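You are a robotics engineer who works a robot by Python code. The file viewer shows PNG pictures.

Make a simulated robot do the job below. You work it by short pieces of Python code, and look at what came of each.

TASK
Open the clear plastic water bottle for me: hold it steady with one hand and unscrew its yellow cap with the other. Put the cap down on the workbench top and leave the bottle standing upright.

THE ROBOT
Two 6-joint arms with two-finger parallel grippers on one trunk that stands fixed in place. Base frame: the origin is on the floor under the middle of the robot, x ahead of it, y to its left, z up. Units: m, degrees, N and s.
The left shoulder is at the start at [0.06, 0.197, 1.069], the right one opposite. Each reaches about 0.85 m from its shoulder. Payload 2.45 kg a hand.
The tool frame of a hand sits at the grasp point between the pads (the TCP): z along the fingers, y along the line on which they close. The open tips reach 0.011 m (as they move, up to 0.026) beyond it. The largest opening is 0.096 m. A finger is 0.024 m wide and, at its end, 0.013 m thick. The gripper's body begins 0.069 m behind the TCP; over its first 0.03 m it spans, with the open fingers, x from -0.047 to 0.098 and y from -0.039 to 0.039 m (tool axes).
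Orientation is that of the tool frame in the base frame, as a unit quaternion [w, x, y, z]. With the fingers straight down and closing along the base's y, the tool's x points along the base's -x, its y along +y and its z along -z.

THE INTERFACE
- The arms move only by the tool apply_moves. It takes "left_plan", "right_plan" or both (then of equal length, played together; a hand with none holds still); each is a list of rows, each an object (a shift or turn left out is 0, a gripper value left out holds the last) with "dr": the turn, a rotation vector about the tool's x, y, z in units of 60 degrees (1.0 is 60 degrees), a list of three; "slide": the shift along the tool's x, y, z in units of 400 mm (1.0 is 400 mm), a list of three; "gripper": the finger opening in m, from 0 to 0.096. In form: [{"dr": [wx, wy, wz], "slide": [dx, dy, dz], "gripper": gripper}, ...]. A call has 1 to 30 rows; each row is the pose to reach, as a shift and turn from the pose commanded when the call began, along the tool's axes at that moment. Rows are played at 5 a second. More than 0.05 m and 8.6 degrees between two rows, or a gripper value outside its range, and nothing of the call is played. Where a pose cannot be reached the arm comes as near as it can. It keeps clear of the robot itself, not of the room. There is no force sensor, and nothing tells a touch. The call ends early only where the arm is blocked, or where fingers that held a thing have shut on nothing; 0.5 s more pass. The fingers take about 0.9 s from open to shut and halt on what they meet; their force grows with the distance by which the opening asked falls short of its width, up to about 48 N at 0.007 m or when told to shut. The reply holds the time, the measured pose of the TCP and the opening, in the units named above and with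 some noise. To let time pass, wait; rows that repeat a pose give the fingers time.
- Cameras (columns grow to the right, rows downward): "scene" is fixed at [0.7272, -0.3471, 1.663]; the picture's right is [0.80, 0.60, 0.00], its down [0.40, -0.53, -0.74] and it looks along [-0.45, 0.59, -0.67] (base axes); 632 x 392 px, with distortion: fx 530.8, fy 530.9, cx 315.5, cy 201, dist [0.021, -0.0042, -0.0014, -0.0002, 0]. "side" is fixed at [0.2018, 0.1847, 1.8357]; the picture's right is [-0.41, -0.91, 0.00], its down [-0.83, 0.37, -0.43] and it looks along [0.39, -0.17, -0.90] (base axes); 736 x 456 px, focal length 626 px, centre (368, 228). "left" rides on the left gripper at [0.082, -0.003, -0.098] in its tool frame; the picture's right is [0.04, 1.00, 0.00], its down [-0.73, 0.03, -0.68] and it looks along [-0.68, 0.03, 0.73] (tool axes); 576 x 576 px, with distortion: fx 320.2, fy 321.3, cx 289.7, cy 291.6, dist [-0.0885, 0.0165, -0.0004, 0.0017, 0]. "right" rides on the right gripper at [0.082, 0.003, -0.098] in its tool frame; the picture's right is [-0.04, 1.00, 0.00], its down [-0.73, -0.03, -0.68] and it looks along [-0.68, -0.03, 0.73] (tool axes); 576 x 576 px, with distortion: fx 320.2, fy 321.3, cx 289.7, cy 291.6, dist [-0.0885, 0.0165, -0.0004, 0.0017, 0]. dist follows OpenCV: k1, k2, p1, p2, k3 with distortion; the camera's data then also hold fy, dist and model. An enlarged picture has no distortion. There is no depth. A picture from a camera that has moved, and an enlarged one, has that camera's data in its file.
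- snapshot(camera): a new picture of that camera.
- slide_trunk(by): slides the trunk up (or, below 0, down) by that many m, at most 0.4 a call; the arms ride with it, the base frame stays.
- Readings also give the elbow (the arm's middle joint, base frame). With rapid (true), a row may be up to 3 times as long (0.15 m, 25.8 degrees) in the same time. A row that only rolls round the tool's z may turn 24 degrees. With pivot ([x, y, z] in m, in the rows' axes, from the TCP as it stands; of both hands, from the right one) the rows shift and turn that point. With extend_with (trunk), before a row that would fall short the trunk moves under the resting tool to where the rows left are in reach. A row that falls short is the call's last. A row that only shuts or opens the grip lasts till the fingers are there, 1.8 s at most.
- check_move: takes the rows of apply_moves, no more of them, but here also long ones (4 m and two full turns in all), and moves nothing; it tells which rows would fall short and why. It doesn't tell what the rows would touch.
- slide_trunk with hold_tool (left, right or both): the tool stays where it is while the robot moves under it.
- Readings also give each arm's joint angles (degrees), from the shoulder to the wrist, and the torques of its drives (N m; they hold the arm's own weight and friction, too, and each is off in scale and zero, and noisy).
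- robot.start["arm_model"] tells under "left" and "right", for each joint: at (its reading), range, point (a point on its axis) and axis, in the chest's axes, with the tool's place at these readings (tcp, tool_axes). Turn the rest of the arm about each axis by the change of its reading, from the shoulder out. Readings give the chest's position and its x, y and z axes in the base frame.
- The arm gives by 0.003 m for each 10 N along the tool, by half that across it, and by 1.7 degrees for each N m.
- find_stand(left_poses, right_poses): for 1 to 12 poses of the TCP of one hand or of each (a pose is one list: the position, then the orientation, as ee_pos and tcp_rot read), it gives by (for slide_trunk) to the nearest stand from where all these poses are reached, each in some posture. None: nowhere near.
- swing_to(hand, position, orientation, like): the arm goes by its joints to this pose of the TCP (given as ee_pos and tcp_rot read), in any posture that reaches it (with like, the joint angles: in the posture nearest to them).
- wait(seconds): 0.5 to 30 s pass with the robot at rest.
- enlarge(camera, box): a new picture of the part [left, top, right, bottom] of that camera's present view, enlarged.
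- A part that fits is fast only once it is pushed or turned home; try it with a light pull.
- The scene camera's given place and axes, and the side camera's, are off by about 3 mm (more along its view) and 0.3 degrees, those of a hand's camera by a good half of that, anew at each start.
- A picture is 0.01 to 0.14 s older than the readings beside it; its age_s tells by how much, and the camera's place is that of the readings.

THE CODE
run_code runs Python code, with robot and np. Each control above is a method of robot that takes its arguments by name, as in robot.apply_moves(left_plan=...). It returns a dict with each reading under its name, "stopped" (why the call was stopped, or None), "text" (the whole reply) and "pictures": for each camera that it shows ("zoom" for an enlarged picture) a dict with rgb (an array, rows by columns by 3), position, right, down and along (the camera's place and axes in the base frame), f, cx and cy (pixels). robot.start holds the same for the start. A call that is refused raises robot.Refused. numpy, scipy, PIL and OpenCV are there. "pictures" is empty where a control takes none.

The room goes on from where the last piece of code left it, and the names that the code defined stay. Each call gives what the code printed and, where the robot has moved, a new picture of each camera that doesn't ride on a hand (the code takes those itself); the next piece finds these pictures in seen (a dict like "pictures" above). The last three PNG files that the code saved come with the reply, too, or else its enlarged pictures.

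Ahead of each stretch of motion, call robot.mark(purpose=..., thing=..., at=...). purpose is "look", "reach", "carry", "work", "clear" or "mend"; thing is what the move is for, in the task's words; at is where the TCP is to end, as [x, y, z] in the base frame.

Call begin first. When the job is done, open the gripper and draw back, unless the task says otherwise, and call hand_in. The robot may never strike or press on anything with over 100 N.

Request:
begin()

```text
The code runs in /workdir/runs/start0.
time: 0.0
left_ee_pos: [0.455, 0.2997, 1.2327]
left_tcp_rot: [0.001, 0.0, 1.0, 0.0]
left_opening: 0.096
left_joint angles: [-5.3, 15.1, 0.0, 64.8, -20.3, 101.3, 1.6]
left_joint torques: [-3.61, -10.26, 1.58, -6.34, 0.04, -0.06, 0.37]
left_elbow: [0.1802, 0.2979, 1.3666]
right_ee_pos: [0.4172, -0.1368, 1.3031]
right_tcp_rot: [0.0, -0.001, 1.0, 0.0]
right_opening: 0.0959
right_joint angles: [-31.0, 20.3, 0.0, 54.8, -18.8, 114.4, 24.6]
right_joint torques: [-2.76, -8.45, -0.45, -4.76, -0.02, -0.14, 0.09]
right_elbow: [0.1911, -0.2297, 1.3782]
trunk travel left (down, up): [-0.544, 0.046]
chest position: [0.0002, -0.0004, 1.0672]
chest axes: [[1.0, 0.0, -0.0005], [0.0, 1.0, 0.0], [0.0005, 0.0, 1.0]]
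at 0 s; pictures: scene, side
```

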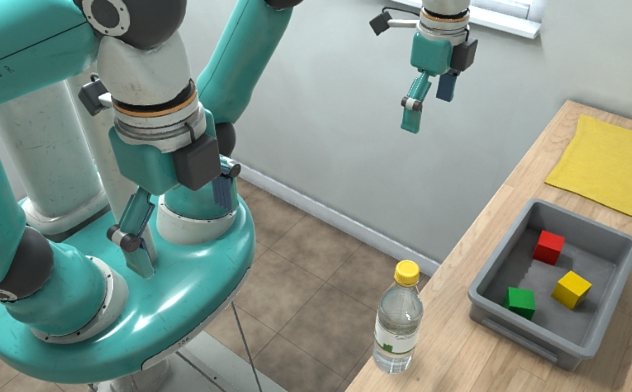

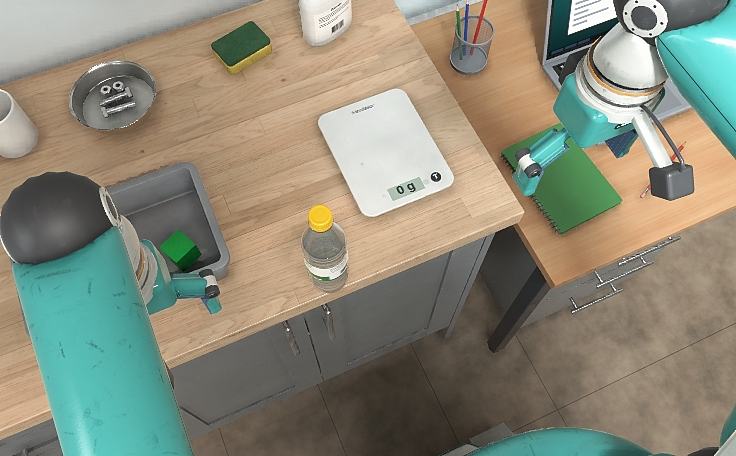

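```python
from PIL import Image
import json
st=robot.start
for k,v in st.items():
    if k not in('pictures','text'): print(k, v)
for c,p in st['pictures'].items():
    print(c,{k:v for k,v in p.items() if k!='rgb'})
z1=robot.enlarge(camera='scene',box=[330,245,470,385])
z2=robot.enlarge(camera='side',box=[270,190,380,300])
for i,z in enumerate([z1,z2]):
    p=z['pictures']['zoom']; print({k:v for k,v in p.items() if k!='rgb'},p['rgb'].shape)
    Image.fromarray(p['rgb']).save(f'z{i+1}.png')
```

```text
stopped None
time 0.0
left_ee_pos [0.455, 0.2997, 1.2327]
left_tcp_rot [0.001, 0.0, 1.0, 0.0]
left_opening 0.096
left_joint angles [-5.3, 15.1, 0.0, 64.8, -20.3, 101.3, 1.6]
left_joint torques [-3.61, -10.26, 1.58, -6.34, 0.04, -0.06, 0.37]
left_elbow [0.1802, 0.2979, 1.3666]
right_ee_pos [0.4172, -0.1368, 1.3031]
right_tcp_rot [0.0, -0.001, 1.0, 0.0]
right_opening 0.0959
right_joint angles [-31.0, 20.3, 0.0, 54.8, -18.8, 114.4, 24.6]
right_joint torques [-2.76, -8.45, -0.45, -4.76, -0.02, -0.14, 0.09]
right_elbow [0.1911, -0.2297, 1.3782]
trunk travel left (down, up) [-0.544, 0.046]
chest position [0.0002, -0.0004, 1.0672]
chest axes [[1.0, 0.0, -0.0005], [0.0, 1.0, 0.0], [0.0005, 0.0, 1.0]]
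arm_model {'left': {'at': [-5.35, 15.06, 0.0, 64.84, -20.35, 101.28, 1.56], 'range': [[-129.0, 129.0], [-84.0, 118.0], [0.0, 0.0], [2.0, 147.0], [-164.0, 164.0], [-115.0, 115.0], [-172.0, 172.0]], 'point': [[0.0595, 0.143, -0.147], [0.0594, 0.1972, 0.0015], [0.0854, 0.2282, 0.0935], [0.18, 0.2943, 0.3005], [0.2632, 0.3044, 0.3511], [0.4533, 0.2994, 0.3893], [0.4534, 0.2993, 0.3193]], 'axis': [[-0.0005, 0.3429, 0.9394], [0.0934, 0.9353, -0.3413], [0.0, 0.0, 0.0], [0.0934, 0.9353, -0.3413], [-0.9801, 0.026, -0.1968], [0.0267, 0.9996, -0.0005], [-0.0013, 0.0005, 1.0]], 'slides': [False, False, False, False, False, False, False], 'tcp': [0.4536, 0.2992, 0.1677], 'tool_axes': [[-1.0, -0.0005, -0.0013], [-0.0005, 1.0, -0.0005], [0.0013, -0.0005, -1.0]]}, 'right': {'at': [-30.99, 20.27, 0.0, 54.76, -18.81, 114.4, 24.55], 'range': [[-129.0, 129.0], [-84.0, 118.0], [0.0, 0.0], [2.0, 147.0], [-164.0, 164.0], [-115.0, 115.0], [-172.0, 172.0]], 'point': [[0.0595, -0.143, -0.147], [0.0594, -0.1972, 0.0015], [0.0892, -0.2127, 0.0962], [0.1873, -0.2285, 0.3114], [0.2549, -0.2101, 0.3797], [0.4155, -0.1367, 0.46], [0.4156, -0.1367, 0.39]], 'axis': [[0.0005, 0.3429, -0.9394], [-0.515, 0.8053, 0.2937], [0.0, 0.0, 0.0], [-0.515, 0.8053, 0.2937], [0.828, 0.3786, 0.4136], [-0.4159, 0.9094, 0.0001], [0.0005, 0.0003, -1.0]], 'slides': [False, False, False, False, False, False, False], 'tcp': [0.4156, -0.1366, 0.2384], 'tool_axes': [[-1.0, -0.0005, -0.0005], [-0.0005, 1.0, 0.0003], [0.0005, 0.0003, -1.0]]}}
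scene {'position': array([ 0.7272, -0.3471,  1.663 ]), 'right': array([0.7963, 0.6048, 0.    ]), 'down': array([ 0.4049, -0.5331, -0.7428]), 'along': array([-0.4493,  0.5915, -0.6695]), 'f': 530.8, 'cx': 315.5, 'cy': 201.0, 'fy': 530.9, 'dist': array([ 0.021 , -0.0042, -0.0014, -0.0002,  0.    ]), 'model': 'radial', 'age_s': 0.096}
right {'position': array([ 0.3349, -0.1328,  1.4028]), 'right': array([ 0.0403,  0.9992, -0.0013]), 'down': array([ 0.7331, -0.0287,  0.6795]), 'along': array([ 0.679 , -0.0284, -0.7336]), 'f': 320.2, 'cx': 289.7, 'cy': 291.6, 'fy': 321.3, 'dist': array([-0.0885,  0.0165, -0.0004,  0.0017,  0.    ]), 'model': 'radial', 'age_s': 0.112}
left {'position': array([0.3732, 0.2972, 1.331 ]), 'right': array([-0.042 ,  0.9991, -0.0014]), 'down': array([0.7337, 0.0318, 0.6787]), 'along': array([ 0.6782,  0.0275, -0.7343]), 'f': 320.2, 'cx': 289.7, 'cy': 291.6, 'fy': 321.3, 'dist': array([-0.0885,  0.0165, -0.0004,  0.0017,  0.    ]), 'model': 'radial', 'age_s': 0.103}
side {'position': array([0.2018, 0.1847, 1.8357]), 'right': array([-0.4057, -0.914 ,  0.    ]), 'down': array([-0.8261,  0.3666, -0.428 ]), 'along': array([ 0.3912, -0.1736, -0.9038]), 'f': 626.4, 'cx': 368.0, 'cy': 228.0, 'age_s': 0.106}
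{'position': array([ 0.7272, -0.3471,  1.663 ]), 'right': array([0.7963, 0.6048, 0.    ]), 'down': array([ 0.4049, -0.5331, -0.7428]), 'along': array([-0.4493,  0.5915, -0.6695]), 'f': 1478.3, 'cx': 81.0, 'cy': -122.6, 'age_s': 0.096} (389, 632, 3)
{'position': array([0.2018, 0.1847, 1.8357]), 'right': array([-0.4057, -0.914 ,  0.    ]), 'down': array([-0.8261,  0.3666, -0.428 ]), 'along': array([ 0.3912, -0.1736, -0.9038]), 'f': 2596.8, 'cx': 546.3, 'cy': 157.5, 'age_s': 0.106} (456, 736, 3)
at 0 s; pictures: z1.png, z2.png
```

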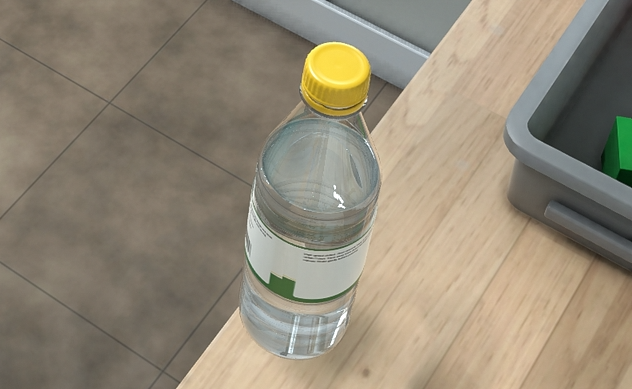

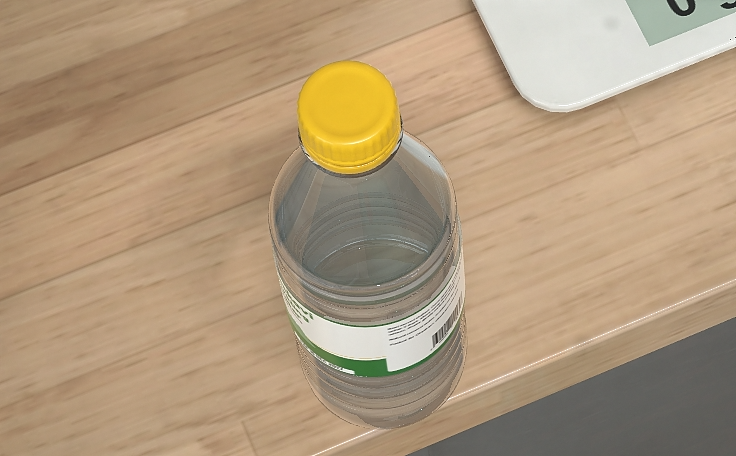

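```python
import cv2
from scipy.spatial.transform import Rotation as Rot
def ray(p,u,v):
    f=p['f'];fy=p.get('fy',f)
    if 'dist' in p and p['dist'] is not None:
        K=np.array([[f,0,p['cx']],[0,fy,p['cy']],[0,0,1]])
        x,y=cv2.undistortPoints(np.array([[[u,v]]],float),K,np.array(p['dist'],float))[0,0]
    else: x=(u-p['cx'])/f;y=(v-p['cy'])/fy
    d=np.array(p['along'])+x*np.array(p['right'])+y*np.array(p['down'])
    return np.array(p['position'],float),d/np.linalg.norm(d)
def proj(p,X):
    X=np.atleast_2d(X)-p['position']
    c=np.stack([X@p['right'],X@p['down'],X@p['along']],1)
    f=p['f'];fy=p.get('fy',f)
    K=np.array([[f,0,p['cx']],[0,fy,p['cy']],[0,0,1]])
    return cv2.projectPoints(c,np.zeros(3),np.zeros(3),K,np.array(p.get('dist',np.zeros(5)),float))[0][:,0]
def tri(*rays):
    A=np.zeros((3,3));b=np.zeros(3)
    for o,d in rays:
        M=np.eye(3)-np.outer(d,d);A+=M;b+=M@o
    X=np.linalg.solve(A,b)
    return X,[float(np.linalg.norm(np.cross(X-o,d))) for o,d in rays]
def onz(r,z): o,d=r; return o+d*(z-o[2])/d[2]
np.set_printoptions(precision=4,suppress=True)
P1=z1['pictures']['zoom'];P2=z2['pictures']['zoom']
print('cap top',tri(ray(P1,338,64),ray(P2,347,100)))
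S=st['pictures']['scene'];D=st['pictures']['side']
print('green cube top',tri(ray(S,521,297),ray(D,177,246)))
for c in ['left','right']:
    Image.fromarray(st['pictures'][c]['rgb']).save(c+'.png')
```

```text
cap top (array([0.5474, 0.095 , 1.1296]), [0.002685730587494441, 0.002685730587494417])
green cube top (array([0.6689, 0.2935, 0.9596]), [0.002854080497423526, 0.0028540804974237647])
at 0 s; pictures: left.png, right.png
```

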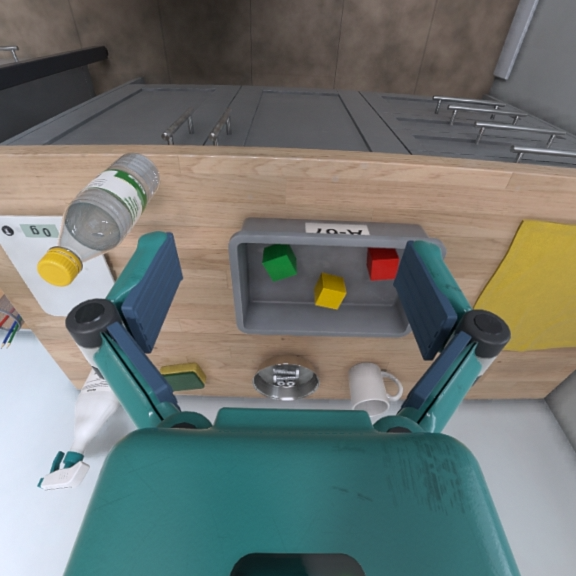

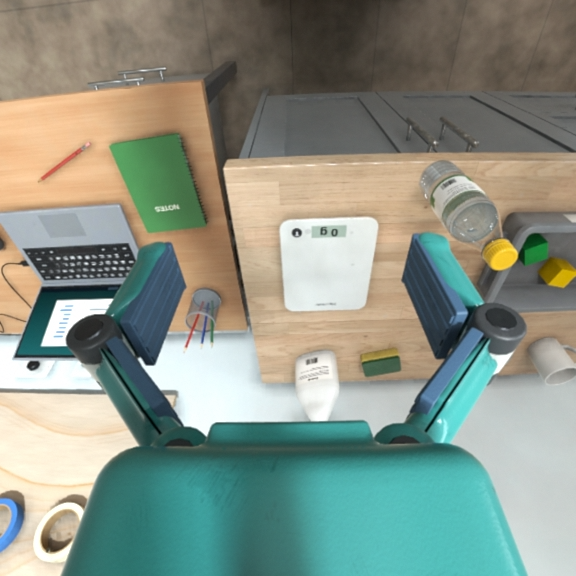

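```python
z3=robot.enlarge(camera='left',box=[25,145,175,295])
z4=robot.enlarge(camera='right',box=[405,150,535,280])
P3=z3['pictures']['zoom'];P4=z4['pictures']['zoom']
for i,p in [(3,P3),(4,P4)]:
    print({k:v for k,v in p.items() if k!='rgb'},p['rgb'].shape)
    Image.fromarray(p['rgb']).save(f'z{i}.png')
```

```text
{'position': array([0.3732, 0.2972, 1.331 ]), 'right': array([-0.042 ,  0.9991, -0.0014]), 'down': array([0.7337, 0.0318, 0.6787]), 'along': array([ 0.6782,  0.0275, -0.7343]), 'f': 1076.7, 'cx': 966.7, 'cy': 547.7, 'age_s': 0.103} (576, 576, 3)
{'position': array([ 0.3349, -0.1328,  1.4028]), 'right': array([ 0.0403,  0.9992, -0.0013]), 'down': array([ 0.7331, -0.0287,  0.6795]), 'along': array([ 0.679 , -0.0284, -0.7336]), 'f': 1274.7, 'cx': -463.5, 'cy': 610.5, 'age_s': 0.112} (576, 576, 3)
at 0 s; pictures: z3.png, z4.png
```

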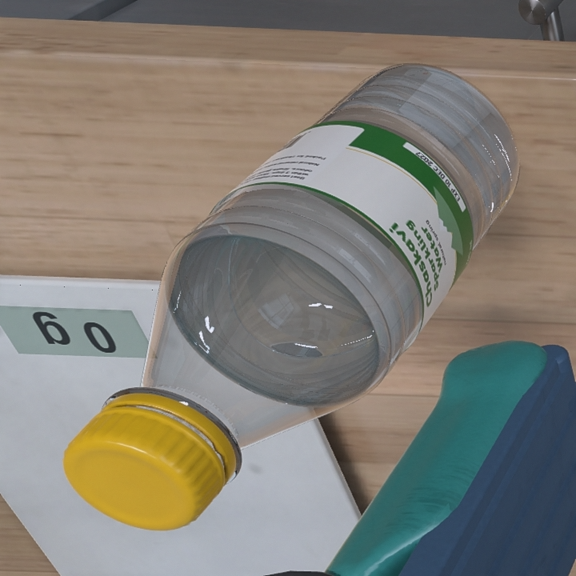

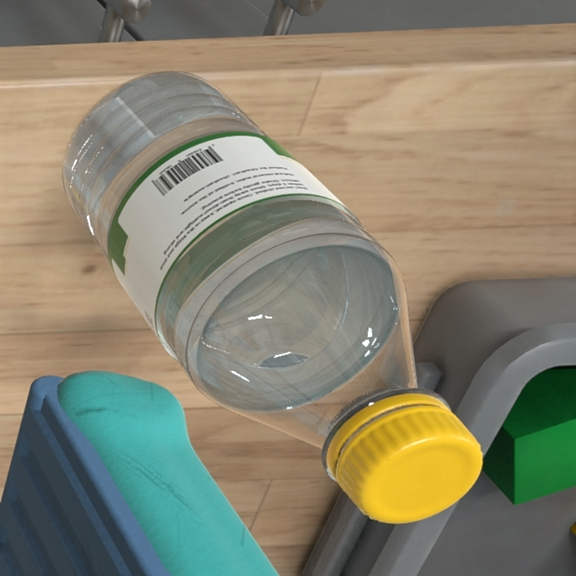

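```python
L=st['pictures']['left'];R=st['pictures']['right']
rs=[ray(P1,338,64),ray(P2,347,100),ray(P3,130,485),ray(P4,421,478)]
print('cap top all',tri(*rs)); print('hands',tri(*rs[2:]))
print('scale 0g', tri(ray(D,406,189),ray(R,329,231.5),ray(L,39,230.5)))
print('scale button', tri(ray(D,436,176),ray(R,297,232),ray(L,8,230)))
print('bench corner',tri(ray(D,523,212),ray(R,224,166)))
from PIL import ImageDraw
def circ(c,r,z,n=60):
    a=np.linspace(0,2*np.pi,n); return np.stack([c[0]+r*np.cos(a),c[1]+r*np.sin(a),np.full(n,z)],1)
def overlay(p,curves,name=None,scale=1):
    im=Image.fromarray(p['rgb']).convert('RGB')
    if scale!=1: im=im.resize((im.width*scale,im.height*scale),Image.LANCZOS)
    d=ImageDraw.Draw(im)
    for cv in curves:
        q=(proj(p,cv)+0.5)*scale-0.5
        if len(q)==1: d.ellipse([q[0,0]-2,q[0,1]-2,q[0,0]+2,q[0,1]+2],outline=(255,0,0))
        else: d.line([tuple(x) for x in q],fill=(255,0,0),width=1)
    if name: im.save(name)
    return im
c,_=tri(*rs[2:])
cur=[circ(c,.0155,c[2]),circ(c,.016,c[2]-.015),circ(c,.033,c[2]-.07),circ(c,.033,c[2]-.12),circ(c,.033,.92)]
ims=[overlay(p,cur) for p in (P1,P2,P3,P4)]
W=Image.new('RGB',(1368,1032));W.paste(ims[0],(0,0));W.paste(ims[1],(632,0));W.paste(ims[2],(0,456));W.paste(ims[3],(632,456));W.save('ov.png')
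```

```text
cap top all (array([0.549 , 0.0962, 1.1274]), [0.004355702543760185, 0.001639558833409094, 0.0027292686734920867, 0.0016455174809461351])
hands (array([0.5517, 0.0971, 1.1253]), [0.0004839529564026003, 0.00048395295640256544])
scale 0g (array([ 0.6345, -0.077 ,  0.9291]), [0.0013879608350025375, 0.001105651276363627, 0.0005606982674361679])
scale button (array([ 0.6365, -0.133 ,  0.9263]), [0.0007238250164428627, 0.00032421708836279404, 0.000422233277558584])
bench corner (array([ 0.5311, -0.2491,  0.888 ]), [0.0017088659334833498, 0.001708865933483316])
at 0 s; pictures: ov.png
```

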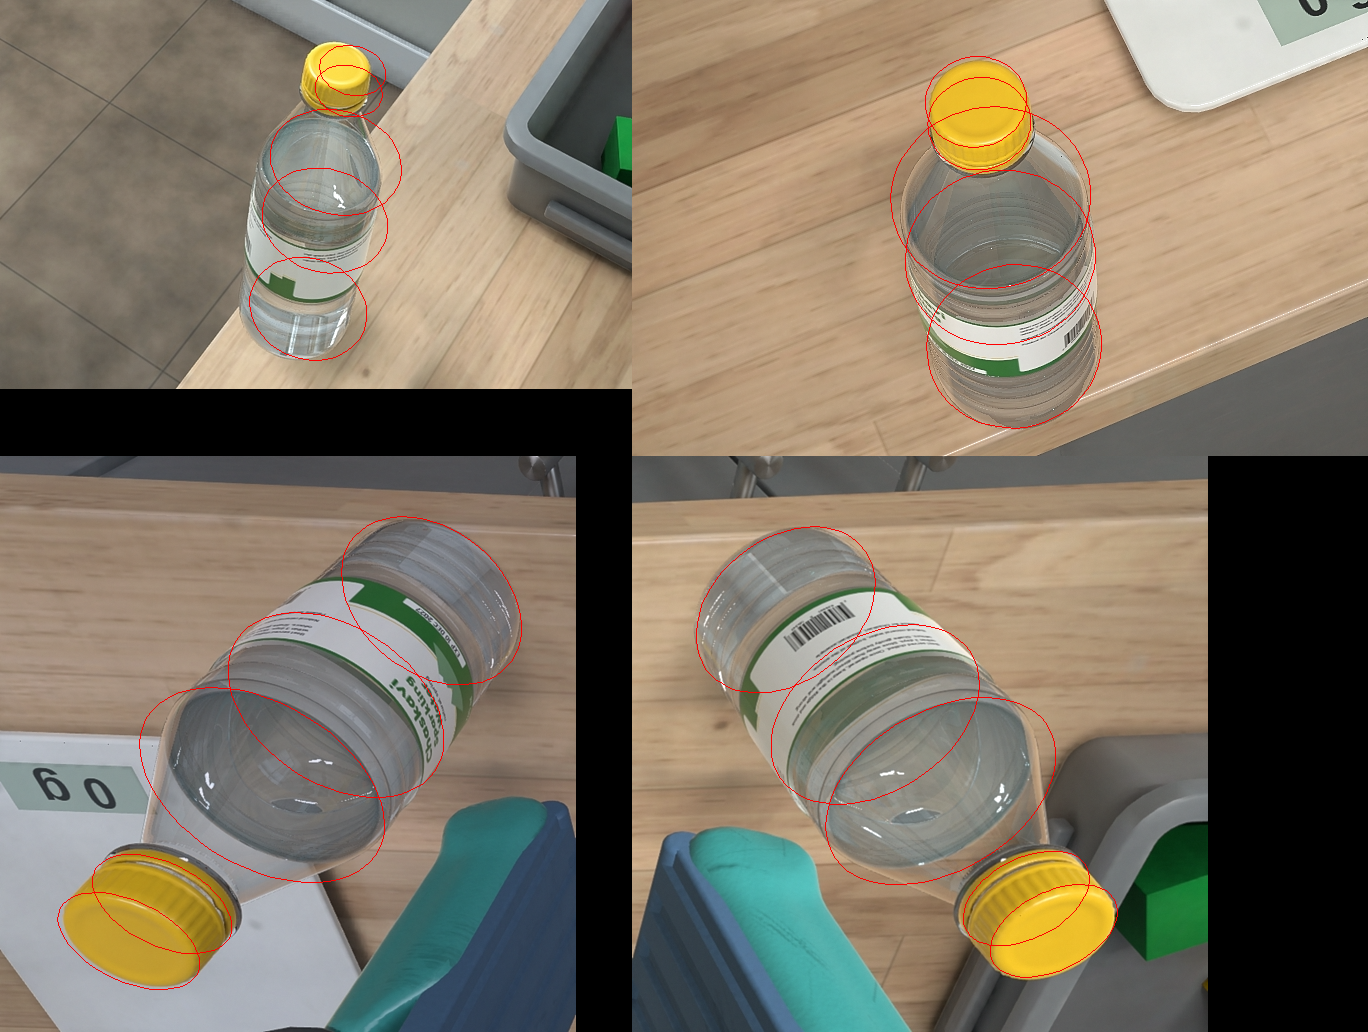

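```python
def ortho(p,x0,x1,y0,y1,z,res=0.001):
    xs=np.arange(x1,x0,-res);ys=np.arange(y1,y0,-res)
    X,Y=np.meshgrid(xs,ys,indexing='ij')
    q=proj(p,np.stack([X.ravel(),Y.ravel(),np.full(X.size,z)],1)).reshape(X.shape+(2,)).astype(np.float32)
    return cv2.remap(p['rgb'],q[...,0],q[...,1],cv2.INTER_LINEAR)
# edge
from scipy.optimize import least_squares
pts=[(P3,20,53),(P3,560,75),(P4,20,87),(P4,560,62),(P2,730,281),(P2,320,448),(P1,470,2),(P1,180,386)]
for z in [.90,.91,.92,.93]:
    print(z,[tuple(onz(ray(p,u,v),z)[:2].round(3)) for p,u,v in pts])
za=robot.enlarge(camera='side',box=[420,150,540,250])['pictures']['zoom']
zb=robot.enlarge(camera='right',box=[205,140,325,260])['pictures']['zoom']
Image.fromarray(za['rgb']).save('za.png');Image.fromarray(zb['rgb']).save('zb.png')
Image.fromarray(np.hstack([ortho(p,.45,1.0,-.3,.4,.915,.0015) for p in (D,R,L)])).save('or.png')
```

```text
0.9 [(np.float64(0.529), np.float64(-0.06)), (np.float64(0.529), np.float64(0.145)), (np.float64(0.53), np.float64(0.047)), (np.float64(0.529), np.float64(0.252)), (np.float64(0.529), np.float64(-0.039)), (np.float64(0.53), np.float64(0.133)), (np.float64(0.513), np.float64(0.388)), (np.float64(0.515), np.float64(0.023))]
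0.91 [(np.float64(0.526), np.float64(-0.052)), (np.float64(0.525), np.float64(0.149)), (np.float64(0.526), np.float64(0.043)), (np.float64(0.525), np.float64(0.244)), (np.float64(0.526), np.float64(-0.036)), (np.float64(0.527), np.float64(0.133)), (np.float64(0.516), np.float64(0.379)), (np.float64(0.518), np.float64(0.018))]
0.92 [(np.float64(0.522), np.float64(-0.043)), (np.float64(0.521), np.float64(0.152)), (np.float64(0.522), np.float64(0.04)), (np.float64(0.521), np.float64(0.237)), (np.float64(0.522), np.float64(-0.034)), (np.float64(0.523), np.float64(0.134)), (np.float64(0.519), np.float64(0.369)), (np.float64(0.521), np.float64(0.013))]
0.93 [(np.float64(0.518), np.float64(-0.035)), (np.float64(0.518), np.float64(0.156)), (np.float64(0.518), np.float64(0.036)), (np.float64(0.517), np.float64(0.229)), (np.float64(0.519), np.float64(-0.032)), (np.float64(0.52), np.float64(0.134)), (np.float64(0.521), np.float64(0.359)), (np.float64(0.524), np.float64(0.008))]
at 0 s; pictures: za.png, zb.png, or.png
```

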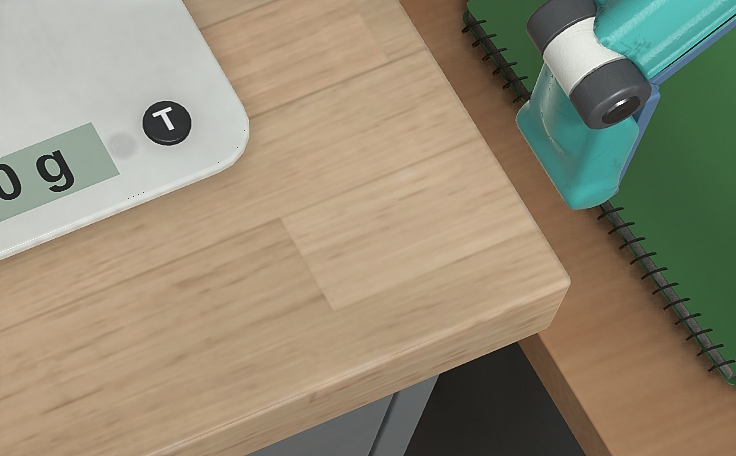

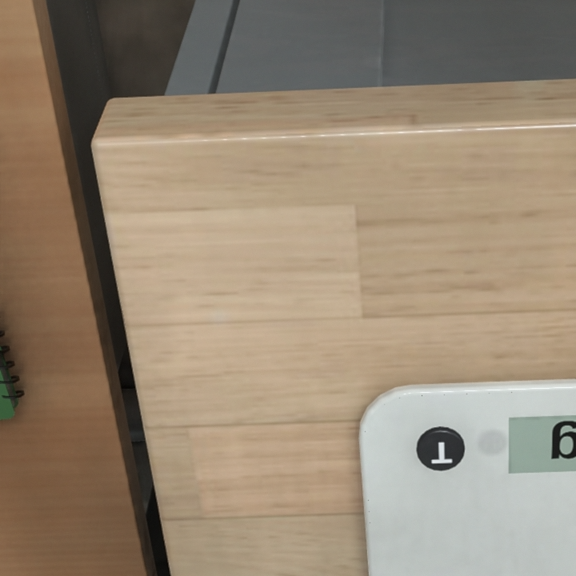

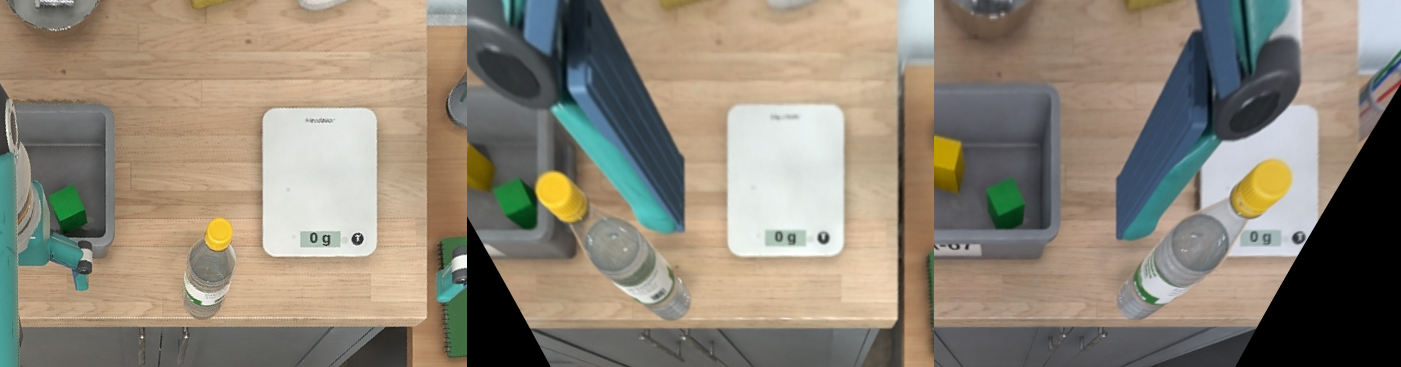

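```python
for a,b in [((281,217),(361,317)),((333,309),(356,206)),((569,281),(94,146)),((549,327),(109,100)),((167,122),(441,449))]:
    print(tri(ray(za,*a),ray(zb,*b)))
def Q(Rm):
    q=Rot.from_matrix(Rm).as_quat(); return [float(q[3]),float(q[0]),float(q[1]),float(q[2])]
def M(q): return Rot.from_quat([q[1],q[2],q[3],q[0]]).as_matrix()
AM=st['arm_model']
chest=np.array(st['chest position']);CA=np.array(st['chest axes'])
def fk(side,q,dz=0,allp=False):
    m=AM[side];Rm=np.eye(3);t=np.zeros(3);pts=[]
    for i in range(7):
        ax=np.array(m['axis'][i]);p=np.array(m['point'][i])
        pts.append(Rm@p+t)
        if np.linalg.norm(ax)<.5: continue
        Ri=Rot.from_rotvec(ax/np.linalg.norm(ax)*np.radians(q[i]-m['at'][i])).as_matrix()
        t=t+Rm@(p-Ri@p);Rm=Rm@Ri
    P=Rm@np.array(m['tcp'])+t;Rt=Rm@np.array(m['tool_axes']).T
    P=CA.T@P+chest+[0,0,dz];Rt=CA.T@Rt
    if allp: return P,Rt,[CA.T@x+chest+[0,0,dz] for x in pts]
    return P,Rt
print(fk('left',st['left_joint angles'],allp=True))
print(fk('right',st['right_joint angles'],allp=True))
import inspect
print([a for a in dir(robot) if not a.startswith('_')])
for n in ['apply_moves','check_move','find_stand','swing_to','slide_trunk','mark']:
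    f=getattr(robot,n)
    try: print(n,inspect.signature(f),f.__doc__)
    except Exception as e: print(n,e)
```

```text
(array([ 0.5941, -0.1606,  0.9039]), [0.0006553376123821965, 0.0006553376123821724])
(array([ 0.5522, -0.1599,  0.9048]), [0.0004511942870974913, 0.00045119428709762565])
(array([ 0.5308, -0.2481,  0.8963]), [0.000931919566352642, 0.0009319195663525733])
(array([ 0.5296, -0.2483,  0.8588]), [0.0005636917907208135, 0.0005636917907206317])
(array([ 0.6372, -0.1328,  0.9257]), [0.0008578682858009438, 0.0008578682858007361])
(array([0.454 , 0.2989, 1.2345]), array([[-1.    , -0.0018,  0.0001],
       [-0.0018,  1.    , -0.0013],
       [-0.0001, -0.0013, -1.    ]]), [array([0.0596, 0.1426, 0.9202]), array([0.0596, 0.1968, 1.0687]), array([0.0857, 0.2278, 1.1606]), array([0.1806, 0.294 , 1.3675]), array([0.2638, 0.3041, 1.418 ]), array([0.4539, 0.2993, 1.4561]), array([0.454 , 0.2991, 1.3861])])
(array([ 0.4159, -0.1368,  1.3051]), array([[-1.    , -0.0002, -0.001 ],
       [-0.0002,  1.    , -0.0002],
       [ 0.001 , -0.0002, -1.    ]]), [array([ 0.0596, -0.1434,  0.9202]), array([ 0.0596, -0.1976,  1.0687]), array([ 0.0895, -0.2131,  1.1633]), array([ 0.1878, -0.2288,  1.3785]), array([ 0.2555, -0.2103,  1.4467]), array([ 0.4161, -0.1368,  1.5267]), array([ 0.4161, -0.1368,  1.4567])])
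['Refused', 'start']
apply_moves (**given) None
check_move (**given) None
find_stand (**given) None
swing_to (**given) None
slide_trunk (**given) None
mark (**given) None
at 0 s; pictures: none, as the robot has not moved
```

```python
c=np.array([0.5515,0.0968])
# silhouette distances to a vertical axis
def axd(p,u,v,c):
    o,d=ray(p,u,v); h=d[:2]/np.linalg.norm(d[:2]); n=np.array([-h[1],h[0]])
    t=((c-o[:2])@h)/np.linalg.norm(d[:2]); return round(float((o[:2]-c)@n),4), round(float(o[2]+t*d[2]),4)
for nm,p,l in [('L',P3,[(310,130),(470,250),(250,180),(440,305),(200,228),(415,345),(345,95),(500,212),(80,430),(212,505)]),('R',P4,[(280,148),(112,265),(330,192),(145,320),(375,240),(175,365),(235,108),(78,210),(465,428),(350,497)]),('D',P2,[(270,220),(456,200),(290,320),(464,290),(303,370),(466,350),(298,110),(400,105)])]:
    print(nm,[axd(p,u,v,c) for u,v in l])
def ik(side,P,Rt,q0,dz=0):
    idx=[0,1,3,4,5,6];rg=np.array(AM[side]['range'])[idx]
    def f(x):
        q=np.zeros(7);q[idx]=x;p,r=fk(side,q,dz)
        return np.r_[(p-P)*1000,np.degrees(Rot.from_matrix(r@Rt.T).as_rotvec())*3]
    s=least_squares(f,np.clip(np.array(q0,float)[idx],rg[:,0]+.01,rg[:,1]-.01),bounds=(rg[:,0],rg[:,1]))
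    q=np.zeros(7);q[idx]=s.x;return q,np.linalg.norm(s.fun)
R0=np.diag([-1.,1,-1])
def ori(yaw,down=90):
    return (Rot.from_euler('z',yaw,degrees=True)*Rot.from_euler('y',-(90-down),degrees=True)).as_matrix()@R0
from scipy.spatial.transform import Slerp
def follow(side,q,poses,dz=0):
    out=[]
    for P,Rt in poses:
        q,e=ik(side,P,Rt,q,dz);out.append(np.r_[q,e])
    return np.array(out)
def lin(P0,Ra,P1_,Rb,n):
    s=Slerp([0,1],Rot.from_matrix([Ra,Rb]))
    return [(P0+(P1_-P0)*t,s(t).as_matrix()) for t in np.linspace(0,1,n+1)[1:]]
np.set_printoptions(precision=3,suppress=True,linewidth=150)
for yaw in [20,35,50,65]:
  for dn in [0,15,30]:
    o=follow('right',st['right_joint angles'],lin(np.array(st['right_ee_pos']),R0,np.r_[c,1.0],ori(yaw,dn),12))
    print(yaw,dn,o[-1].round(0),'min|j6|',np.abs(o[:,5]).min().round(0),'maxerr',o[:,7].max().round(1))
print(ik('left',np.r_[c,1.118],R0,st['left_joint angles']),ik('left',np.r_[c,1.17],R0,st['left_joint angles']))
```

```text
L [(-0.0302, 0.9657), (0.0306, 0.961), (-0.0307, 1.0065), (0.0329, 0.9985), (-0.0299, 1.0376), (0.0337, 1.0236), (-0.0311, 0.9359), (0.0314, 0.9284), (-0.0154, 1.1188), (0.0165, 1.1182)]
R [(0.031, 0.9712), (-0.0322, 0.965), (0.0318, 1.0074), (-0.0334, 1.0039), (0.031, 1.0393), (-0.0336, 1.0331), (0.0302, 0.934), (-0.0311, 0.9206), (0.0149, 1.1198), (-0.0162, 1.1197)]
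D [(0.0305, 1.0536), (-0.0315, 1.0467), (0.0318, 0.966), (-0.0319, 0.9681), (0.0314, 0.9149), (-0.031, 0.9081), (0.0146, 1.1258), (-0.0165, 1.1189)]
20 0 [ -34.   58.    0.  122. -164.   83.  161.    4.] min|j6| 29.0 maxerr 3.9
20 15 [ -35.   50.    0.  122. -157.   61.  156.    0.] min|j6| 28.0 maxerr 0.0
20 30 [ -36.   44.    0.  117. -141.   39.  142.    0.] min|j6| 27.0 maxerr 0.0
35 0 [ -35.   55.    0.  123. -164.   76.  160.   45.] min|j6| 16.0 maxerr 44.5
35 15 [ -33.   46.    0.  122. -164.   52.  154.   27.] min|j6| 15.0 maxerr 27.3
35 30 [ -30.   41.    0.  117. -164.   28.  149.    5.] min|j6| 14.0 maxerr 5.2
50 0 [-15.  53.   0. 119. -35. -69.  -9.   0.] min|j6| 4.0 maxerr 0.0
50 15 [-19.  45.   0. 119. -31. -47.  -5.   0.] min|j6| 4.0 maxerr 0.0
50 30 [-23.  41.   0. 114. -32. -22.   1.   0.] min|j6| 3.0 maxerr 0.0
65 0 [  -9.   54.    0.  109.  118.   63. -172.    4.] min|j6| 12.0 maxerr 4.2
65 15 [ -13.   47.    0.  110.  116.   44. -165.    0.] min|j6| 14.0 maxerr 0.0
65 30 [ -17.   42.    0.  106.   98.   26. -143.    0.] min|j6| 16.0 maxerr 0.0
(array([-20.791,  39.228,   0.   ,  61.209, -18.724,  87.118,  22.988]), np.float64(1.216742090500362e-13)) (array([-22.584,  41.488,   0.   ,  47.263, -18.685,  98.762,  20.938]), np.float64(3.220979561663307e-13))
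at 0 s; pictures: none, as the robot has not moved
```

```python
c=np.array([0.551,0.097]);ZB=0.905
RR=ori(35,10);PG=np.r_[c,0.99];PRE=PG-0.085*RR[:,2]
qg,e=ik('right',PG,RR,[-25,48,0,122,0,-55,-20]);qp,e2=ik('right',PRE,RR,qg);print(qg,e,qp,e2)
q0=np.array(st['right_joint angles'])
for t in np.linspace(0,1,11):
    p,r=fk('right',q0+(qp-q0)*t);tips=[p+r@[0,s*.055,.011] for s in(-1,1)]
    print(round(t,1),p,r[:,2],[round(float(np.linalg.norm(x[:2]-c)),3) for x in tips],p+r@[.1,0,-.069])
print(robot.find_stand(right_poses=[list(PRE)+Q(RR),list(PG)+Q(RR)],left_poses=[[*c,1.118]+Q(ori(a)) for a in(-175,-90,0,90,140)]+[[*c,1.17]+Q(ori(140)),[.575,.22,.915]+Q(ori(0))])['text'])
```

```text
[-24.948  50.708   0.    123.704  -5.569 -63.531 -16.913] 5.264817515220311e-13 [-23.356  42.778   0.    141.866  -6.742 -73.705 -18.077] 4.0654477597260015e-13
0.0 [ 0.416 -0.137  1.305] [-0.001 -0.    -1.   ] [0.319, 0.224] [ 0.316 -0.137  1.374]
0.1 [ 0.47  -0.093  1.255] [ 0.124  0.068 -0.99 ] [0.255, 0.16] [ 0.363 -0.11   1.31 ]
0.2 [ 0.512 -0.05   1.206] [ 0.234  0.155 -0.96 ] [0.199, 0.105] [ 0.402 -0.083  1.245]
0.3 [ 0.541 -0.009  1.158] [ 0.328  0.254 -0.91 ] [0.155, 0.059] [ 0.431 -0.056  1.181]
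0.4 [0.558 0.026 1.114] [ 0.409  0.354 -0.841] [0.121, 0.023] [ 0.451 -0.031  1.12 ]
0.5 [0.564 0.055 1.076] [ 0.482  0.447 -0.754] [0.096, 0.014] [ 0.461 -0.009  1.064]
0.6 [0.561 0.074 1.045] [ 0.55   0.522 -0.652] [0.077, 0.032] [0.463 0.008 1.016]
0.7 [0.549 0.084 1.022] [ 0.616  0.575 -0.539] [0.063, 0.046] [0.458 0.019 0.976]
0.8 [0.532 0.082 1.007] [ 0.682  0.6   -0.419] [0.056, 0.058] [0.447 0.021 0.946]
0.9 [0.509 0.07  1.001] [ 0.747  0.596 -0.296] [0.064, 0.071] [0.431 0.015 0.926]
1.0 [0.482 0.049 1.005] [ 0.807  0.565 -0.174] [0.091, 0.091] [0.413 0.    0.918]
by: None
at 0 s; pictures: scene, side
```

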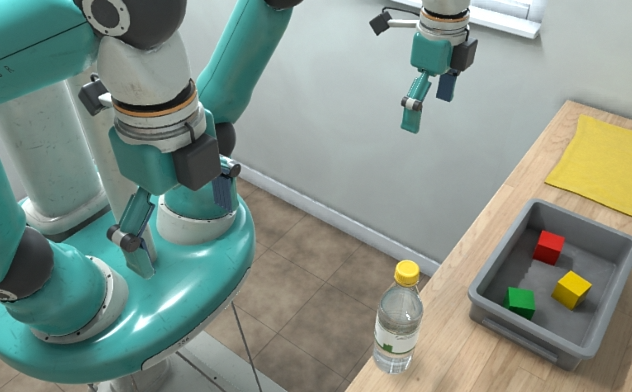

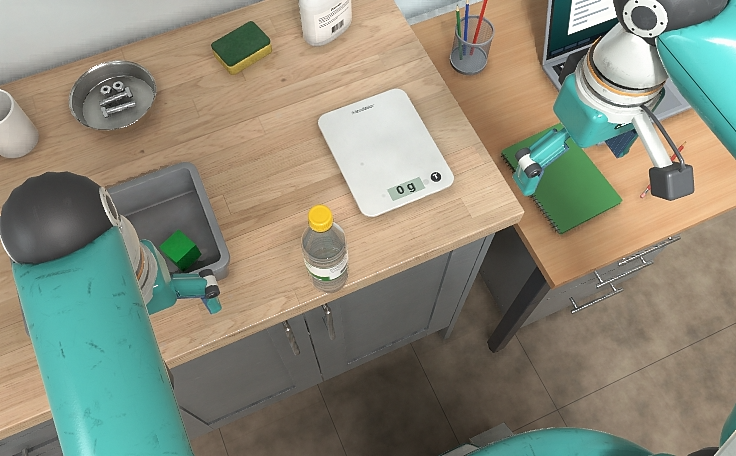

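```python
for nm,p in [('pre',list(PRE)+Q(RR)),('g',list(PG)+Q(RR))]:
    print(nm,robot.find_stand(right_poses=[[float(x) for x in p]])['text'])
for a in (-180,-175,-150,-120,-90,0,90,120,140):
    print(a,robot.find_stand(left_poses=[[*map(float,c),1.118]+Q(ori(a))])['text'],robot.find_stand(left_poses=[[*map(float,c),1.17]+Q(ori(a))])['text'])
print(robot.find_stand(left_poses=[[.575,.22,.915]+Q(ori(0))])['text'])
```

```text
pre by: 0.0
g by: 0.0
-180 by: 0.0 by: None
-175 by: 0.0 by: None
-150 by: 0.0 by: None
-120 by: 0.0 by: None
-90 by: 0.0 by: None
0 by: 0.0 by: None
90 by: 0.0 by: None
120 by: 0.0 by: None
140 by: 0.0 by: None
by: 0.0
at 0 s; pictures: scene, side
```

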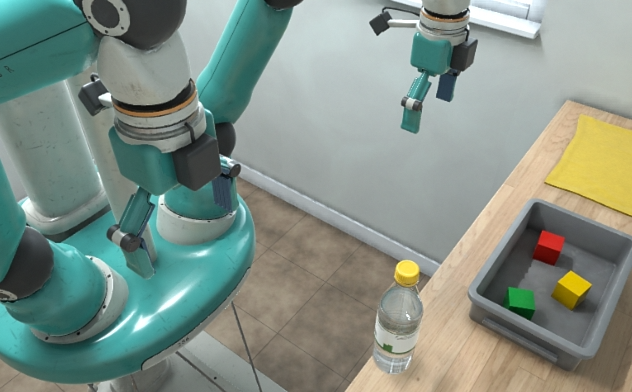

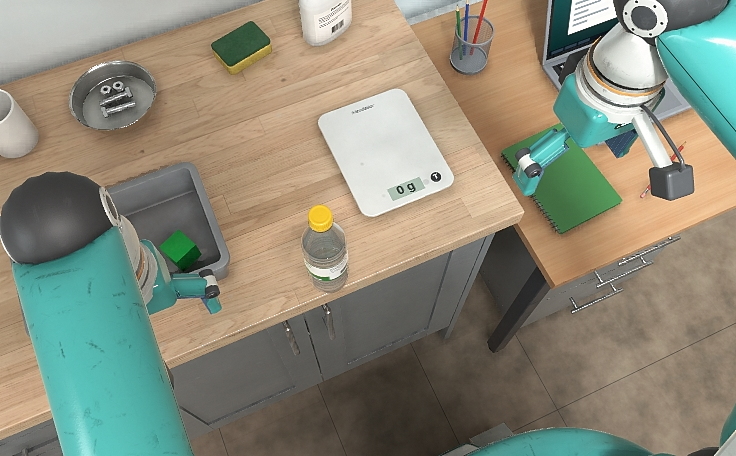

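```python
cmd={s:(np.array(st[s+'_ee_pos']),M(st[s+'_tcp_rot'])) for s in('left','right')}
def rows(side,poses,grip=None):
    P0,Ra=cmd[side];out=[]
    for i,(P,Rt) in enumerate(poses):
        r={'dr':[float(x) for x in np.degrees(Rot.from_matrix(Ra.T@Rt).as_rotvec())/60],'slide':[float(x) for x in Ra.T@(np.array(P)-P0)/.4]}
        g=grip[i] if isinstance(grip,(list,tuple,np.ndarray)) else grip
        if g is not None:r['gripper']=float(g)
        out.append(r)
    return out
for z in (1.14,1.15,1.16,1.17):
    print(z,robot.check_move(left_plan=rows('left',lin(*cmd['left'],np.r_[c,z],ori(-170),22)))['text'])
# right: joint-space path, elbow leads, wrist follows
def rpath(ts,a,b):
    out=[];qs=[]
    for t in ts:
        w=np.full(7,t);w[1]=t**a;w[3]=1-(1-t)**b
        q=q0+(qp-q0)*w;qs.append(q);p,r=fk('right',q);out.append((p,r))
    return out,qs
for a,b in [(2,1.3),(2,1.5),(1.6,1.5)]:
    print(a,b)
    for p,r in rpath(np.linspace(0,1,11),a,b)[0]:
        tips=[p+r@[0,s*.055,.011] for s in(-1,1)]
        print(p,r[:,2],[round(float(np.linalg.norm(x[:2]-c)),3) for x in tips])
```

```text
1.14 every row is in reach
1.15 every row is in reach
1.16 every row is in reach
1.17 every row is in reach
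2 1.3
[ 0.416 -0.137  1.305] [-0.001 -0.    -1.   ] [0.319, 0.224]
[ 0.46  -0.1    1.257] [ 0.118  0.064 -0.991] [0.264, 0.172]
[ 0.493 -0.062  1.207] [ 0.22   0.148 -0.964] [0.214, 0.125]
[ 0.514 -0.025  1.158] [ 0.307  0.245 -0.92 ] [0.17, 0.087]
[0.525 0.008 1.113] [ 0.381  0.344 -0.858] [0.133, 0.06]
[0.526 0.035 1.073] [ 0.447  0.437 -0.78 ] [0.103, 0.051]
[0.52  0.055 1.04 ] [ 0.512  0.515 -0.687] [0.08, 0.058]
[0.51  0.066 1.016] [ 0.58   0.571 -0.581] [0.067, 0.071]
[0.498 0.068 1.001] [ 0.652  0.601 -0.463] [0.066, 0.083]
[0.487 0.062 0.996] [ 0.728  0.6   -0.332] [0.075, 0.091]
[0.482 0.049 1.005] [ 0.807  0.565 -0.174] [0.091, 0.091]
2 1.5
[ 0.416 -0.137  1.305] [-0.001 -0.    -1.   ] [0.319, 0.224]
[ 0.456 -0.099  1.249] [ 0.095  0.051 -0.994] [0.265, 0.174]
[ 0.483 -0.062  1.191] [ 0.179  0.128 -0.976] [0.216, 0.132]
[ 0.498 -0.026  1.135] [ 0.252  0.221 -0.942] [0.174, 0.1]
[0.502 0.006 1.085] [ 0.318  0.321 -0.892] [0.137, 0.082]
[0.499 0.031 1.044] [ 0.383  0.418 -0.824] [0.108, 0.079]
[0.492 0.05  1.013] [ 0.454  0.502 -0.736] [0.087, 0.087]
[0.484 0.061 0.993] [ 0.533  0.565 -0.63 ] [0.076, 0.096]
[0.479 0.064 0.985] [ 0.621  0.6   -0.504] [0.075, 0.102]
[0.477 0.06  0.989] [ 0.714  0.602 -0.356] [0.08, 0.101]
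[0.482 0.049 1.005] [ 0.807  0.565 -0.174] [0.091, 0.091]
1.6 1.5
[ 0.416 -0.137  1.305] [-0.001 -0.    -1.   ] [0.319, 0.224]
[ 0.457 -0.098  1.247] [ 0.09   0.048 -0.995] [0.263, 0.173]
[ 0.484 -0.059  1.185] [ 0.167  0.122 -0.978] [0.214, 0.13]
[ 0.498 -0.023  1.125] [ 0.233  0.213 -0.949] [0.17, 0.098]
[0.501 0.009 1.072] [ 0.294  0.312 -0.903] [0.133, 0.082]
[0.496 0.035 1.029] [ 0.358  0.41  -0.839] [0.104, 0.082]
[0.488 0.053 0.998] [ 0.429  0.496 -0.755] [0.085, 0.091]
[0.48  0.064 0.979] [ 0.512  0.562 -0.65 ] [0.075, 0.101]
[0.475 0.066 0.974] [ 0.606  0.6   -0.522] [0.074, 0.106]
[0.475 0.061 0.982] [ 0.708  0.603 -0.368] [0.08, 0.104]
[0.482 0.049 1.005] [ 0.807  0.565 -0.174] [0.091, 0.091]
at 0 s; pictures: scene, side
```

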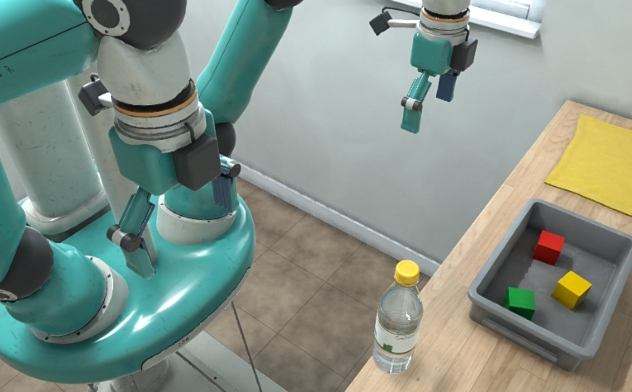

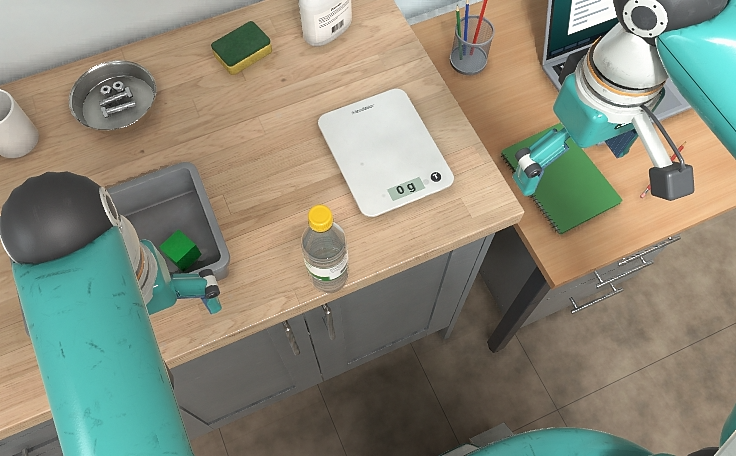

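```python
def ease(n,r=0.2):
    t=np.linspace(0,1,1001);v=np.minimum(1,np.minimum(t,1-t)/r+0.15);s=np.cumsum(v);s=(s-s[0])/(s[-1]-s[0])
    return np.interp(np.linspace(0,1,n+1)[1:],t,s)
def steps(side,poses):
    ps=[cmd[side]]+list(poses)
    return max(np.linalg.norm(b[0]-a[0]) for a,b in zip(ps,ps[1:])),max(np.degrees(Rot.from_matrix(a[1].T@b[1]).magnitude()) for a,b in zip(ps,ps[1:]))
N=25;ts=ease(N,.12)
rp=[];q=q0.copy();Ps=cmd['right'][0]
for t in ts:
    P=Ps+(PRE-Ps)*t;qq=q0+(qp-q0)*t
    def f(x):
        qq[[0,1,3]]=x;return (fk('right',qq)[0]-P)*1000
    s=least_squares(f,q[[0,1,3]]);qq[[0,1,3]]=s.x;q=qq.copy();p,r=fk('right',q);rp.append((p,r))
    tips=[p+r@[0,s_*.055,.011] for s_ in(-1,1)]
    print(q.round(0),p,[round(float(np.linalg.norm(x[:2]-c)),3) for x in tips])
YAW0=-179
Pl=cmd['left'][0];LPRE=np.r_[c,1.17]
lp=[(Pl+(LPRE-Pl)*t,ori(YAW0*t)) for t in ts]
print(steps('right',rp),steps('left',lp))
print(follow('left',st['left_joint angles'],lp)[[0,8,16,-1]])
print(robot.check_move(left_plan=rows('left',lp),right_plan=rows('right',rp))['text'])
```

```text
[-31.  19.   0.  58. -19. 112.  24.] [ 0.418 -0.134  1.299] [0.315, 0.221]
[-31.  17.   0.  63. -18. 106.  23.] [ 0.42  -0.129  1.29 ] [0.308, 0.217]
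[-31.  14.   0.  70. -18.  99.  21.] [ 0.423 -0.121  1.278] [0.297, 0.211]
[-31.  11.   0.  77. -17.  90.  19.] [ 0.426 -0.113  1.265] [0.286, 0.205]
[-31.   8.   0.  84. -17.  82.  17.] [ 0.428 -0.105  1.252] [0.275, 0.198]
[-31.   6.   0.  90. -16.  74.  15.] [ 0.431 -0.097  1.239] [0.264, 0.192]
[-30.   4.   0.  96. -16.  66.  14.] [ 0.434 -0.089  1.226] [0.253, 0.186]
[-30.   2.   0. 102. -15.  57.  12.] [ 0.437 -0.08   1.213] [0.242, 0.18]
[-29.   1.   0. 107. -15.  49.  10.] [ 0.44  -0.072  1.2  ] [0.231, 0.173]
[-28.   0.   0. 112. -14.  41.   8.] [ 0.443 -0.064  1.186] [0.22, 0.167]
[-27.   0.   0. 117. -14.  33.   6.] [ 0.446 -0.056  1.173] [0.21, 0.161]
[-27.   0.   0. 121. -13.  24.   4.] [ 0.448 -0.048  1.16 ] [0.2, 0.155]
[-26.   1.   0. 125. -13.  16.   2.] [ 0.451 -0.04   1.147] [0.189, 0.149]
[-25.   2.   0. 129. -12.   8.   0.] [ 0.454 -0.032  1.134] [0.18, 0.142]
[-25.   4.   0. 132. -11.  -0.  -1.] [ 0.457 -0.023  1.121] [0.17, 0.136]
[-24.   7.   0. 135. -11.  -9.  -3.] [ 0.46  -0.015  1.108] [0.16, 0.13]
[-24.  10.   0. 137. -10. -17.  -5.] [ 0.463 -0.007  1.095] [0.151, 0.125]
[-23.  13.   0. 139. -10. -25.  -7.] [0.466 0.001 1.082] [0.142, 0.119]
[-23.  17.   0. 141.  -9. -33.  -9.] [0.468 0.009 1.069] [0.133, 0.114]
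[-23.  22.   0. 142.  -9. -42. -11.] [0.471 0.017 1.056] [0.124, 0.108]
[-23.  27.   0. 143.  -8. -50. -13.] [0.474 0.025 1.043] [0.115, 0.103]
[-23.  32.   0. 143.  -8. -58. -15.] [0.477 0.033 1.03 ] [0.107, 0.099]
[-23.  37.   0. 143.  -7. -66. -16.] [0.48  0.041 1.017] [0.099, 0.095]
[-23.  41.   0. 142.  -7. -71. -17.] [0.482 0.046 1.009] [0.094, 0.092]
[-23.  43.   0. 142.  -7. -74. -18.] [0.482 0.049 1.005] [0.091, 0.091]
(np.float64(0.015655795346246736), np.float64(5.3759135565934235)) (np.float64(0.010199636027755032), np.float64(7.839702178911664))
[[  -5.451   15.41     0.      65.04   -20.339  100.846   -0.699    0.   ]
 [ -12.384   21.717    0.      64.35   -19.766   97.931  -51.822    0.   ]
 [ -18.348   30.897    0.      58.436  -19.137   96.838 -107.777    0.   ]
 [ -22.59    41.337    0.      47.534  -18.678   98.65  -158.017    0.   ]]
every row is in reach
at 0 s; pictures: scene, side
```

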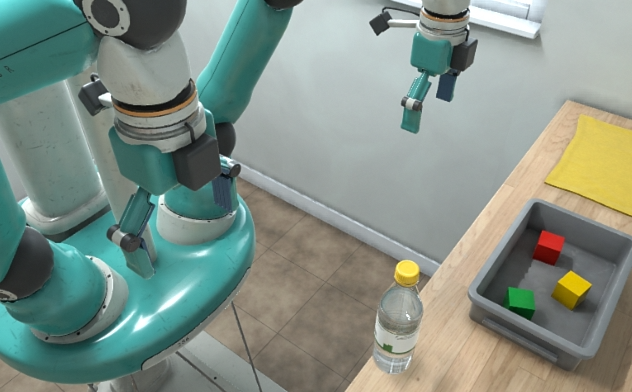

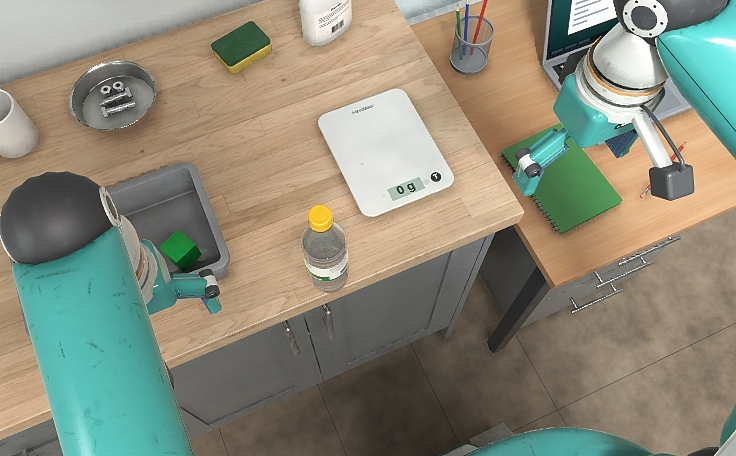

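```python
def show(r):
    print('stopped:',r['stopped']);print(r['text'])
def go(left=None,right=None,lg=None,rg=None,**kw):
    a={}
    if left is not None:a['left_plan']=rows('left',left,lg)
    if right is not None:a['right_plan']=rows('right',right,rg)
    r=robot.apply_moves(**a,**kw)
    if left is not None:cmd['left']=left[-1]
    if right is not None:cmd['right']=right[-1]
    show(r);return r
def snap(cn):
    return robot.snapshot(camera=cn)['pictures'][cn]
robot.mark(purpose='reach',thing='clear plastic water bottle and its yellow cap',at=[float(x) for x in PRE])
r=go(left=lp,right=rp,lg=[None]*15+[0.05]*10)
HL=snap('left');HR=snap('right')
cur=[circ(c,.0155,1.126),circ(c,.016,1.111),circ(c,.032,1.005),circ(c,.032,.965),circ(c,.031,ZB+.01)]
overlay(HL,cur,'hl.png',2);overlay(HR,cur,'hr.png',2)
```

```text
stopped: None
time: 6.2
left_ee_pos: [0.551, 0.0967, 1.1719]
left_tcp_rot: [0.001, 1.0, 0.01, -0.002]
left_opening: 0.0495
left_joint angles: [-22.8, 41.4, 0.0, 46.8, -18.5, 99.5, -157.8]
left_joint torques: [-5.57, -15.44, 1.78, -6.82, 0.0, -0.07, 0.38]
left_elbow: [0.2893, 0.1826, 1.3151]
right_ee_pos: [0.4826, 0.047, 1.006]
right_tcp_rot: [0.612, -0.229, 0.732, 0.191]
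right_opening: 0.0959
right_joint angles: [-23.6, 42.1, 0.0, 142.2, -6.2, -73.2, -18.1]
right_joint torques: [-3.27, -11.65, -0.46, -2.55, -0.45, -1.56, 0.09]
right_elbow: [0.2917, -0.1811, 1.315]
left joints allow a turn about the tool's z of: [10.0, -330.0]
right joints allow a turn about the tool's z of: [190.0, -150.0]
trunk travel left (down, up): [-0.544, 0.046]
chest position: [0.0002, -0.0004, 1.0672]
chest axes: [[1.0, 0.0, -0.0006], [0.0, 1.0, 0.0], [0.0006, 0.0, 1.0]]
at 6 s; pictures: scene, side, hl.png, hr.png
```

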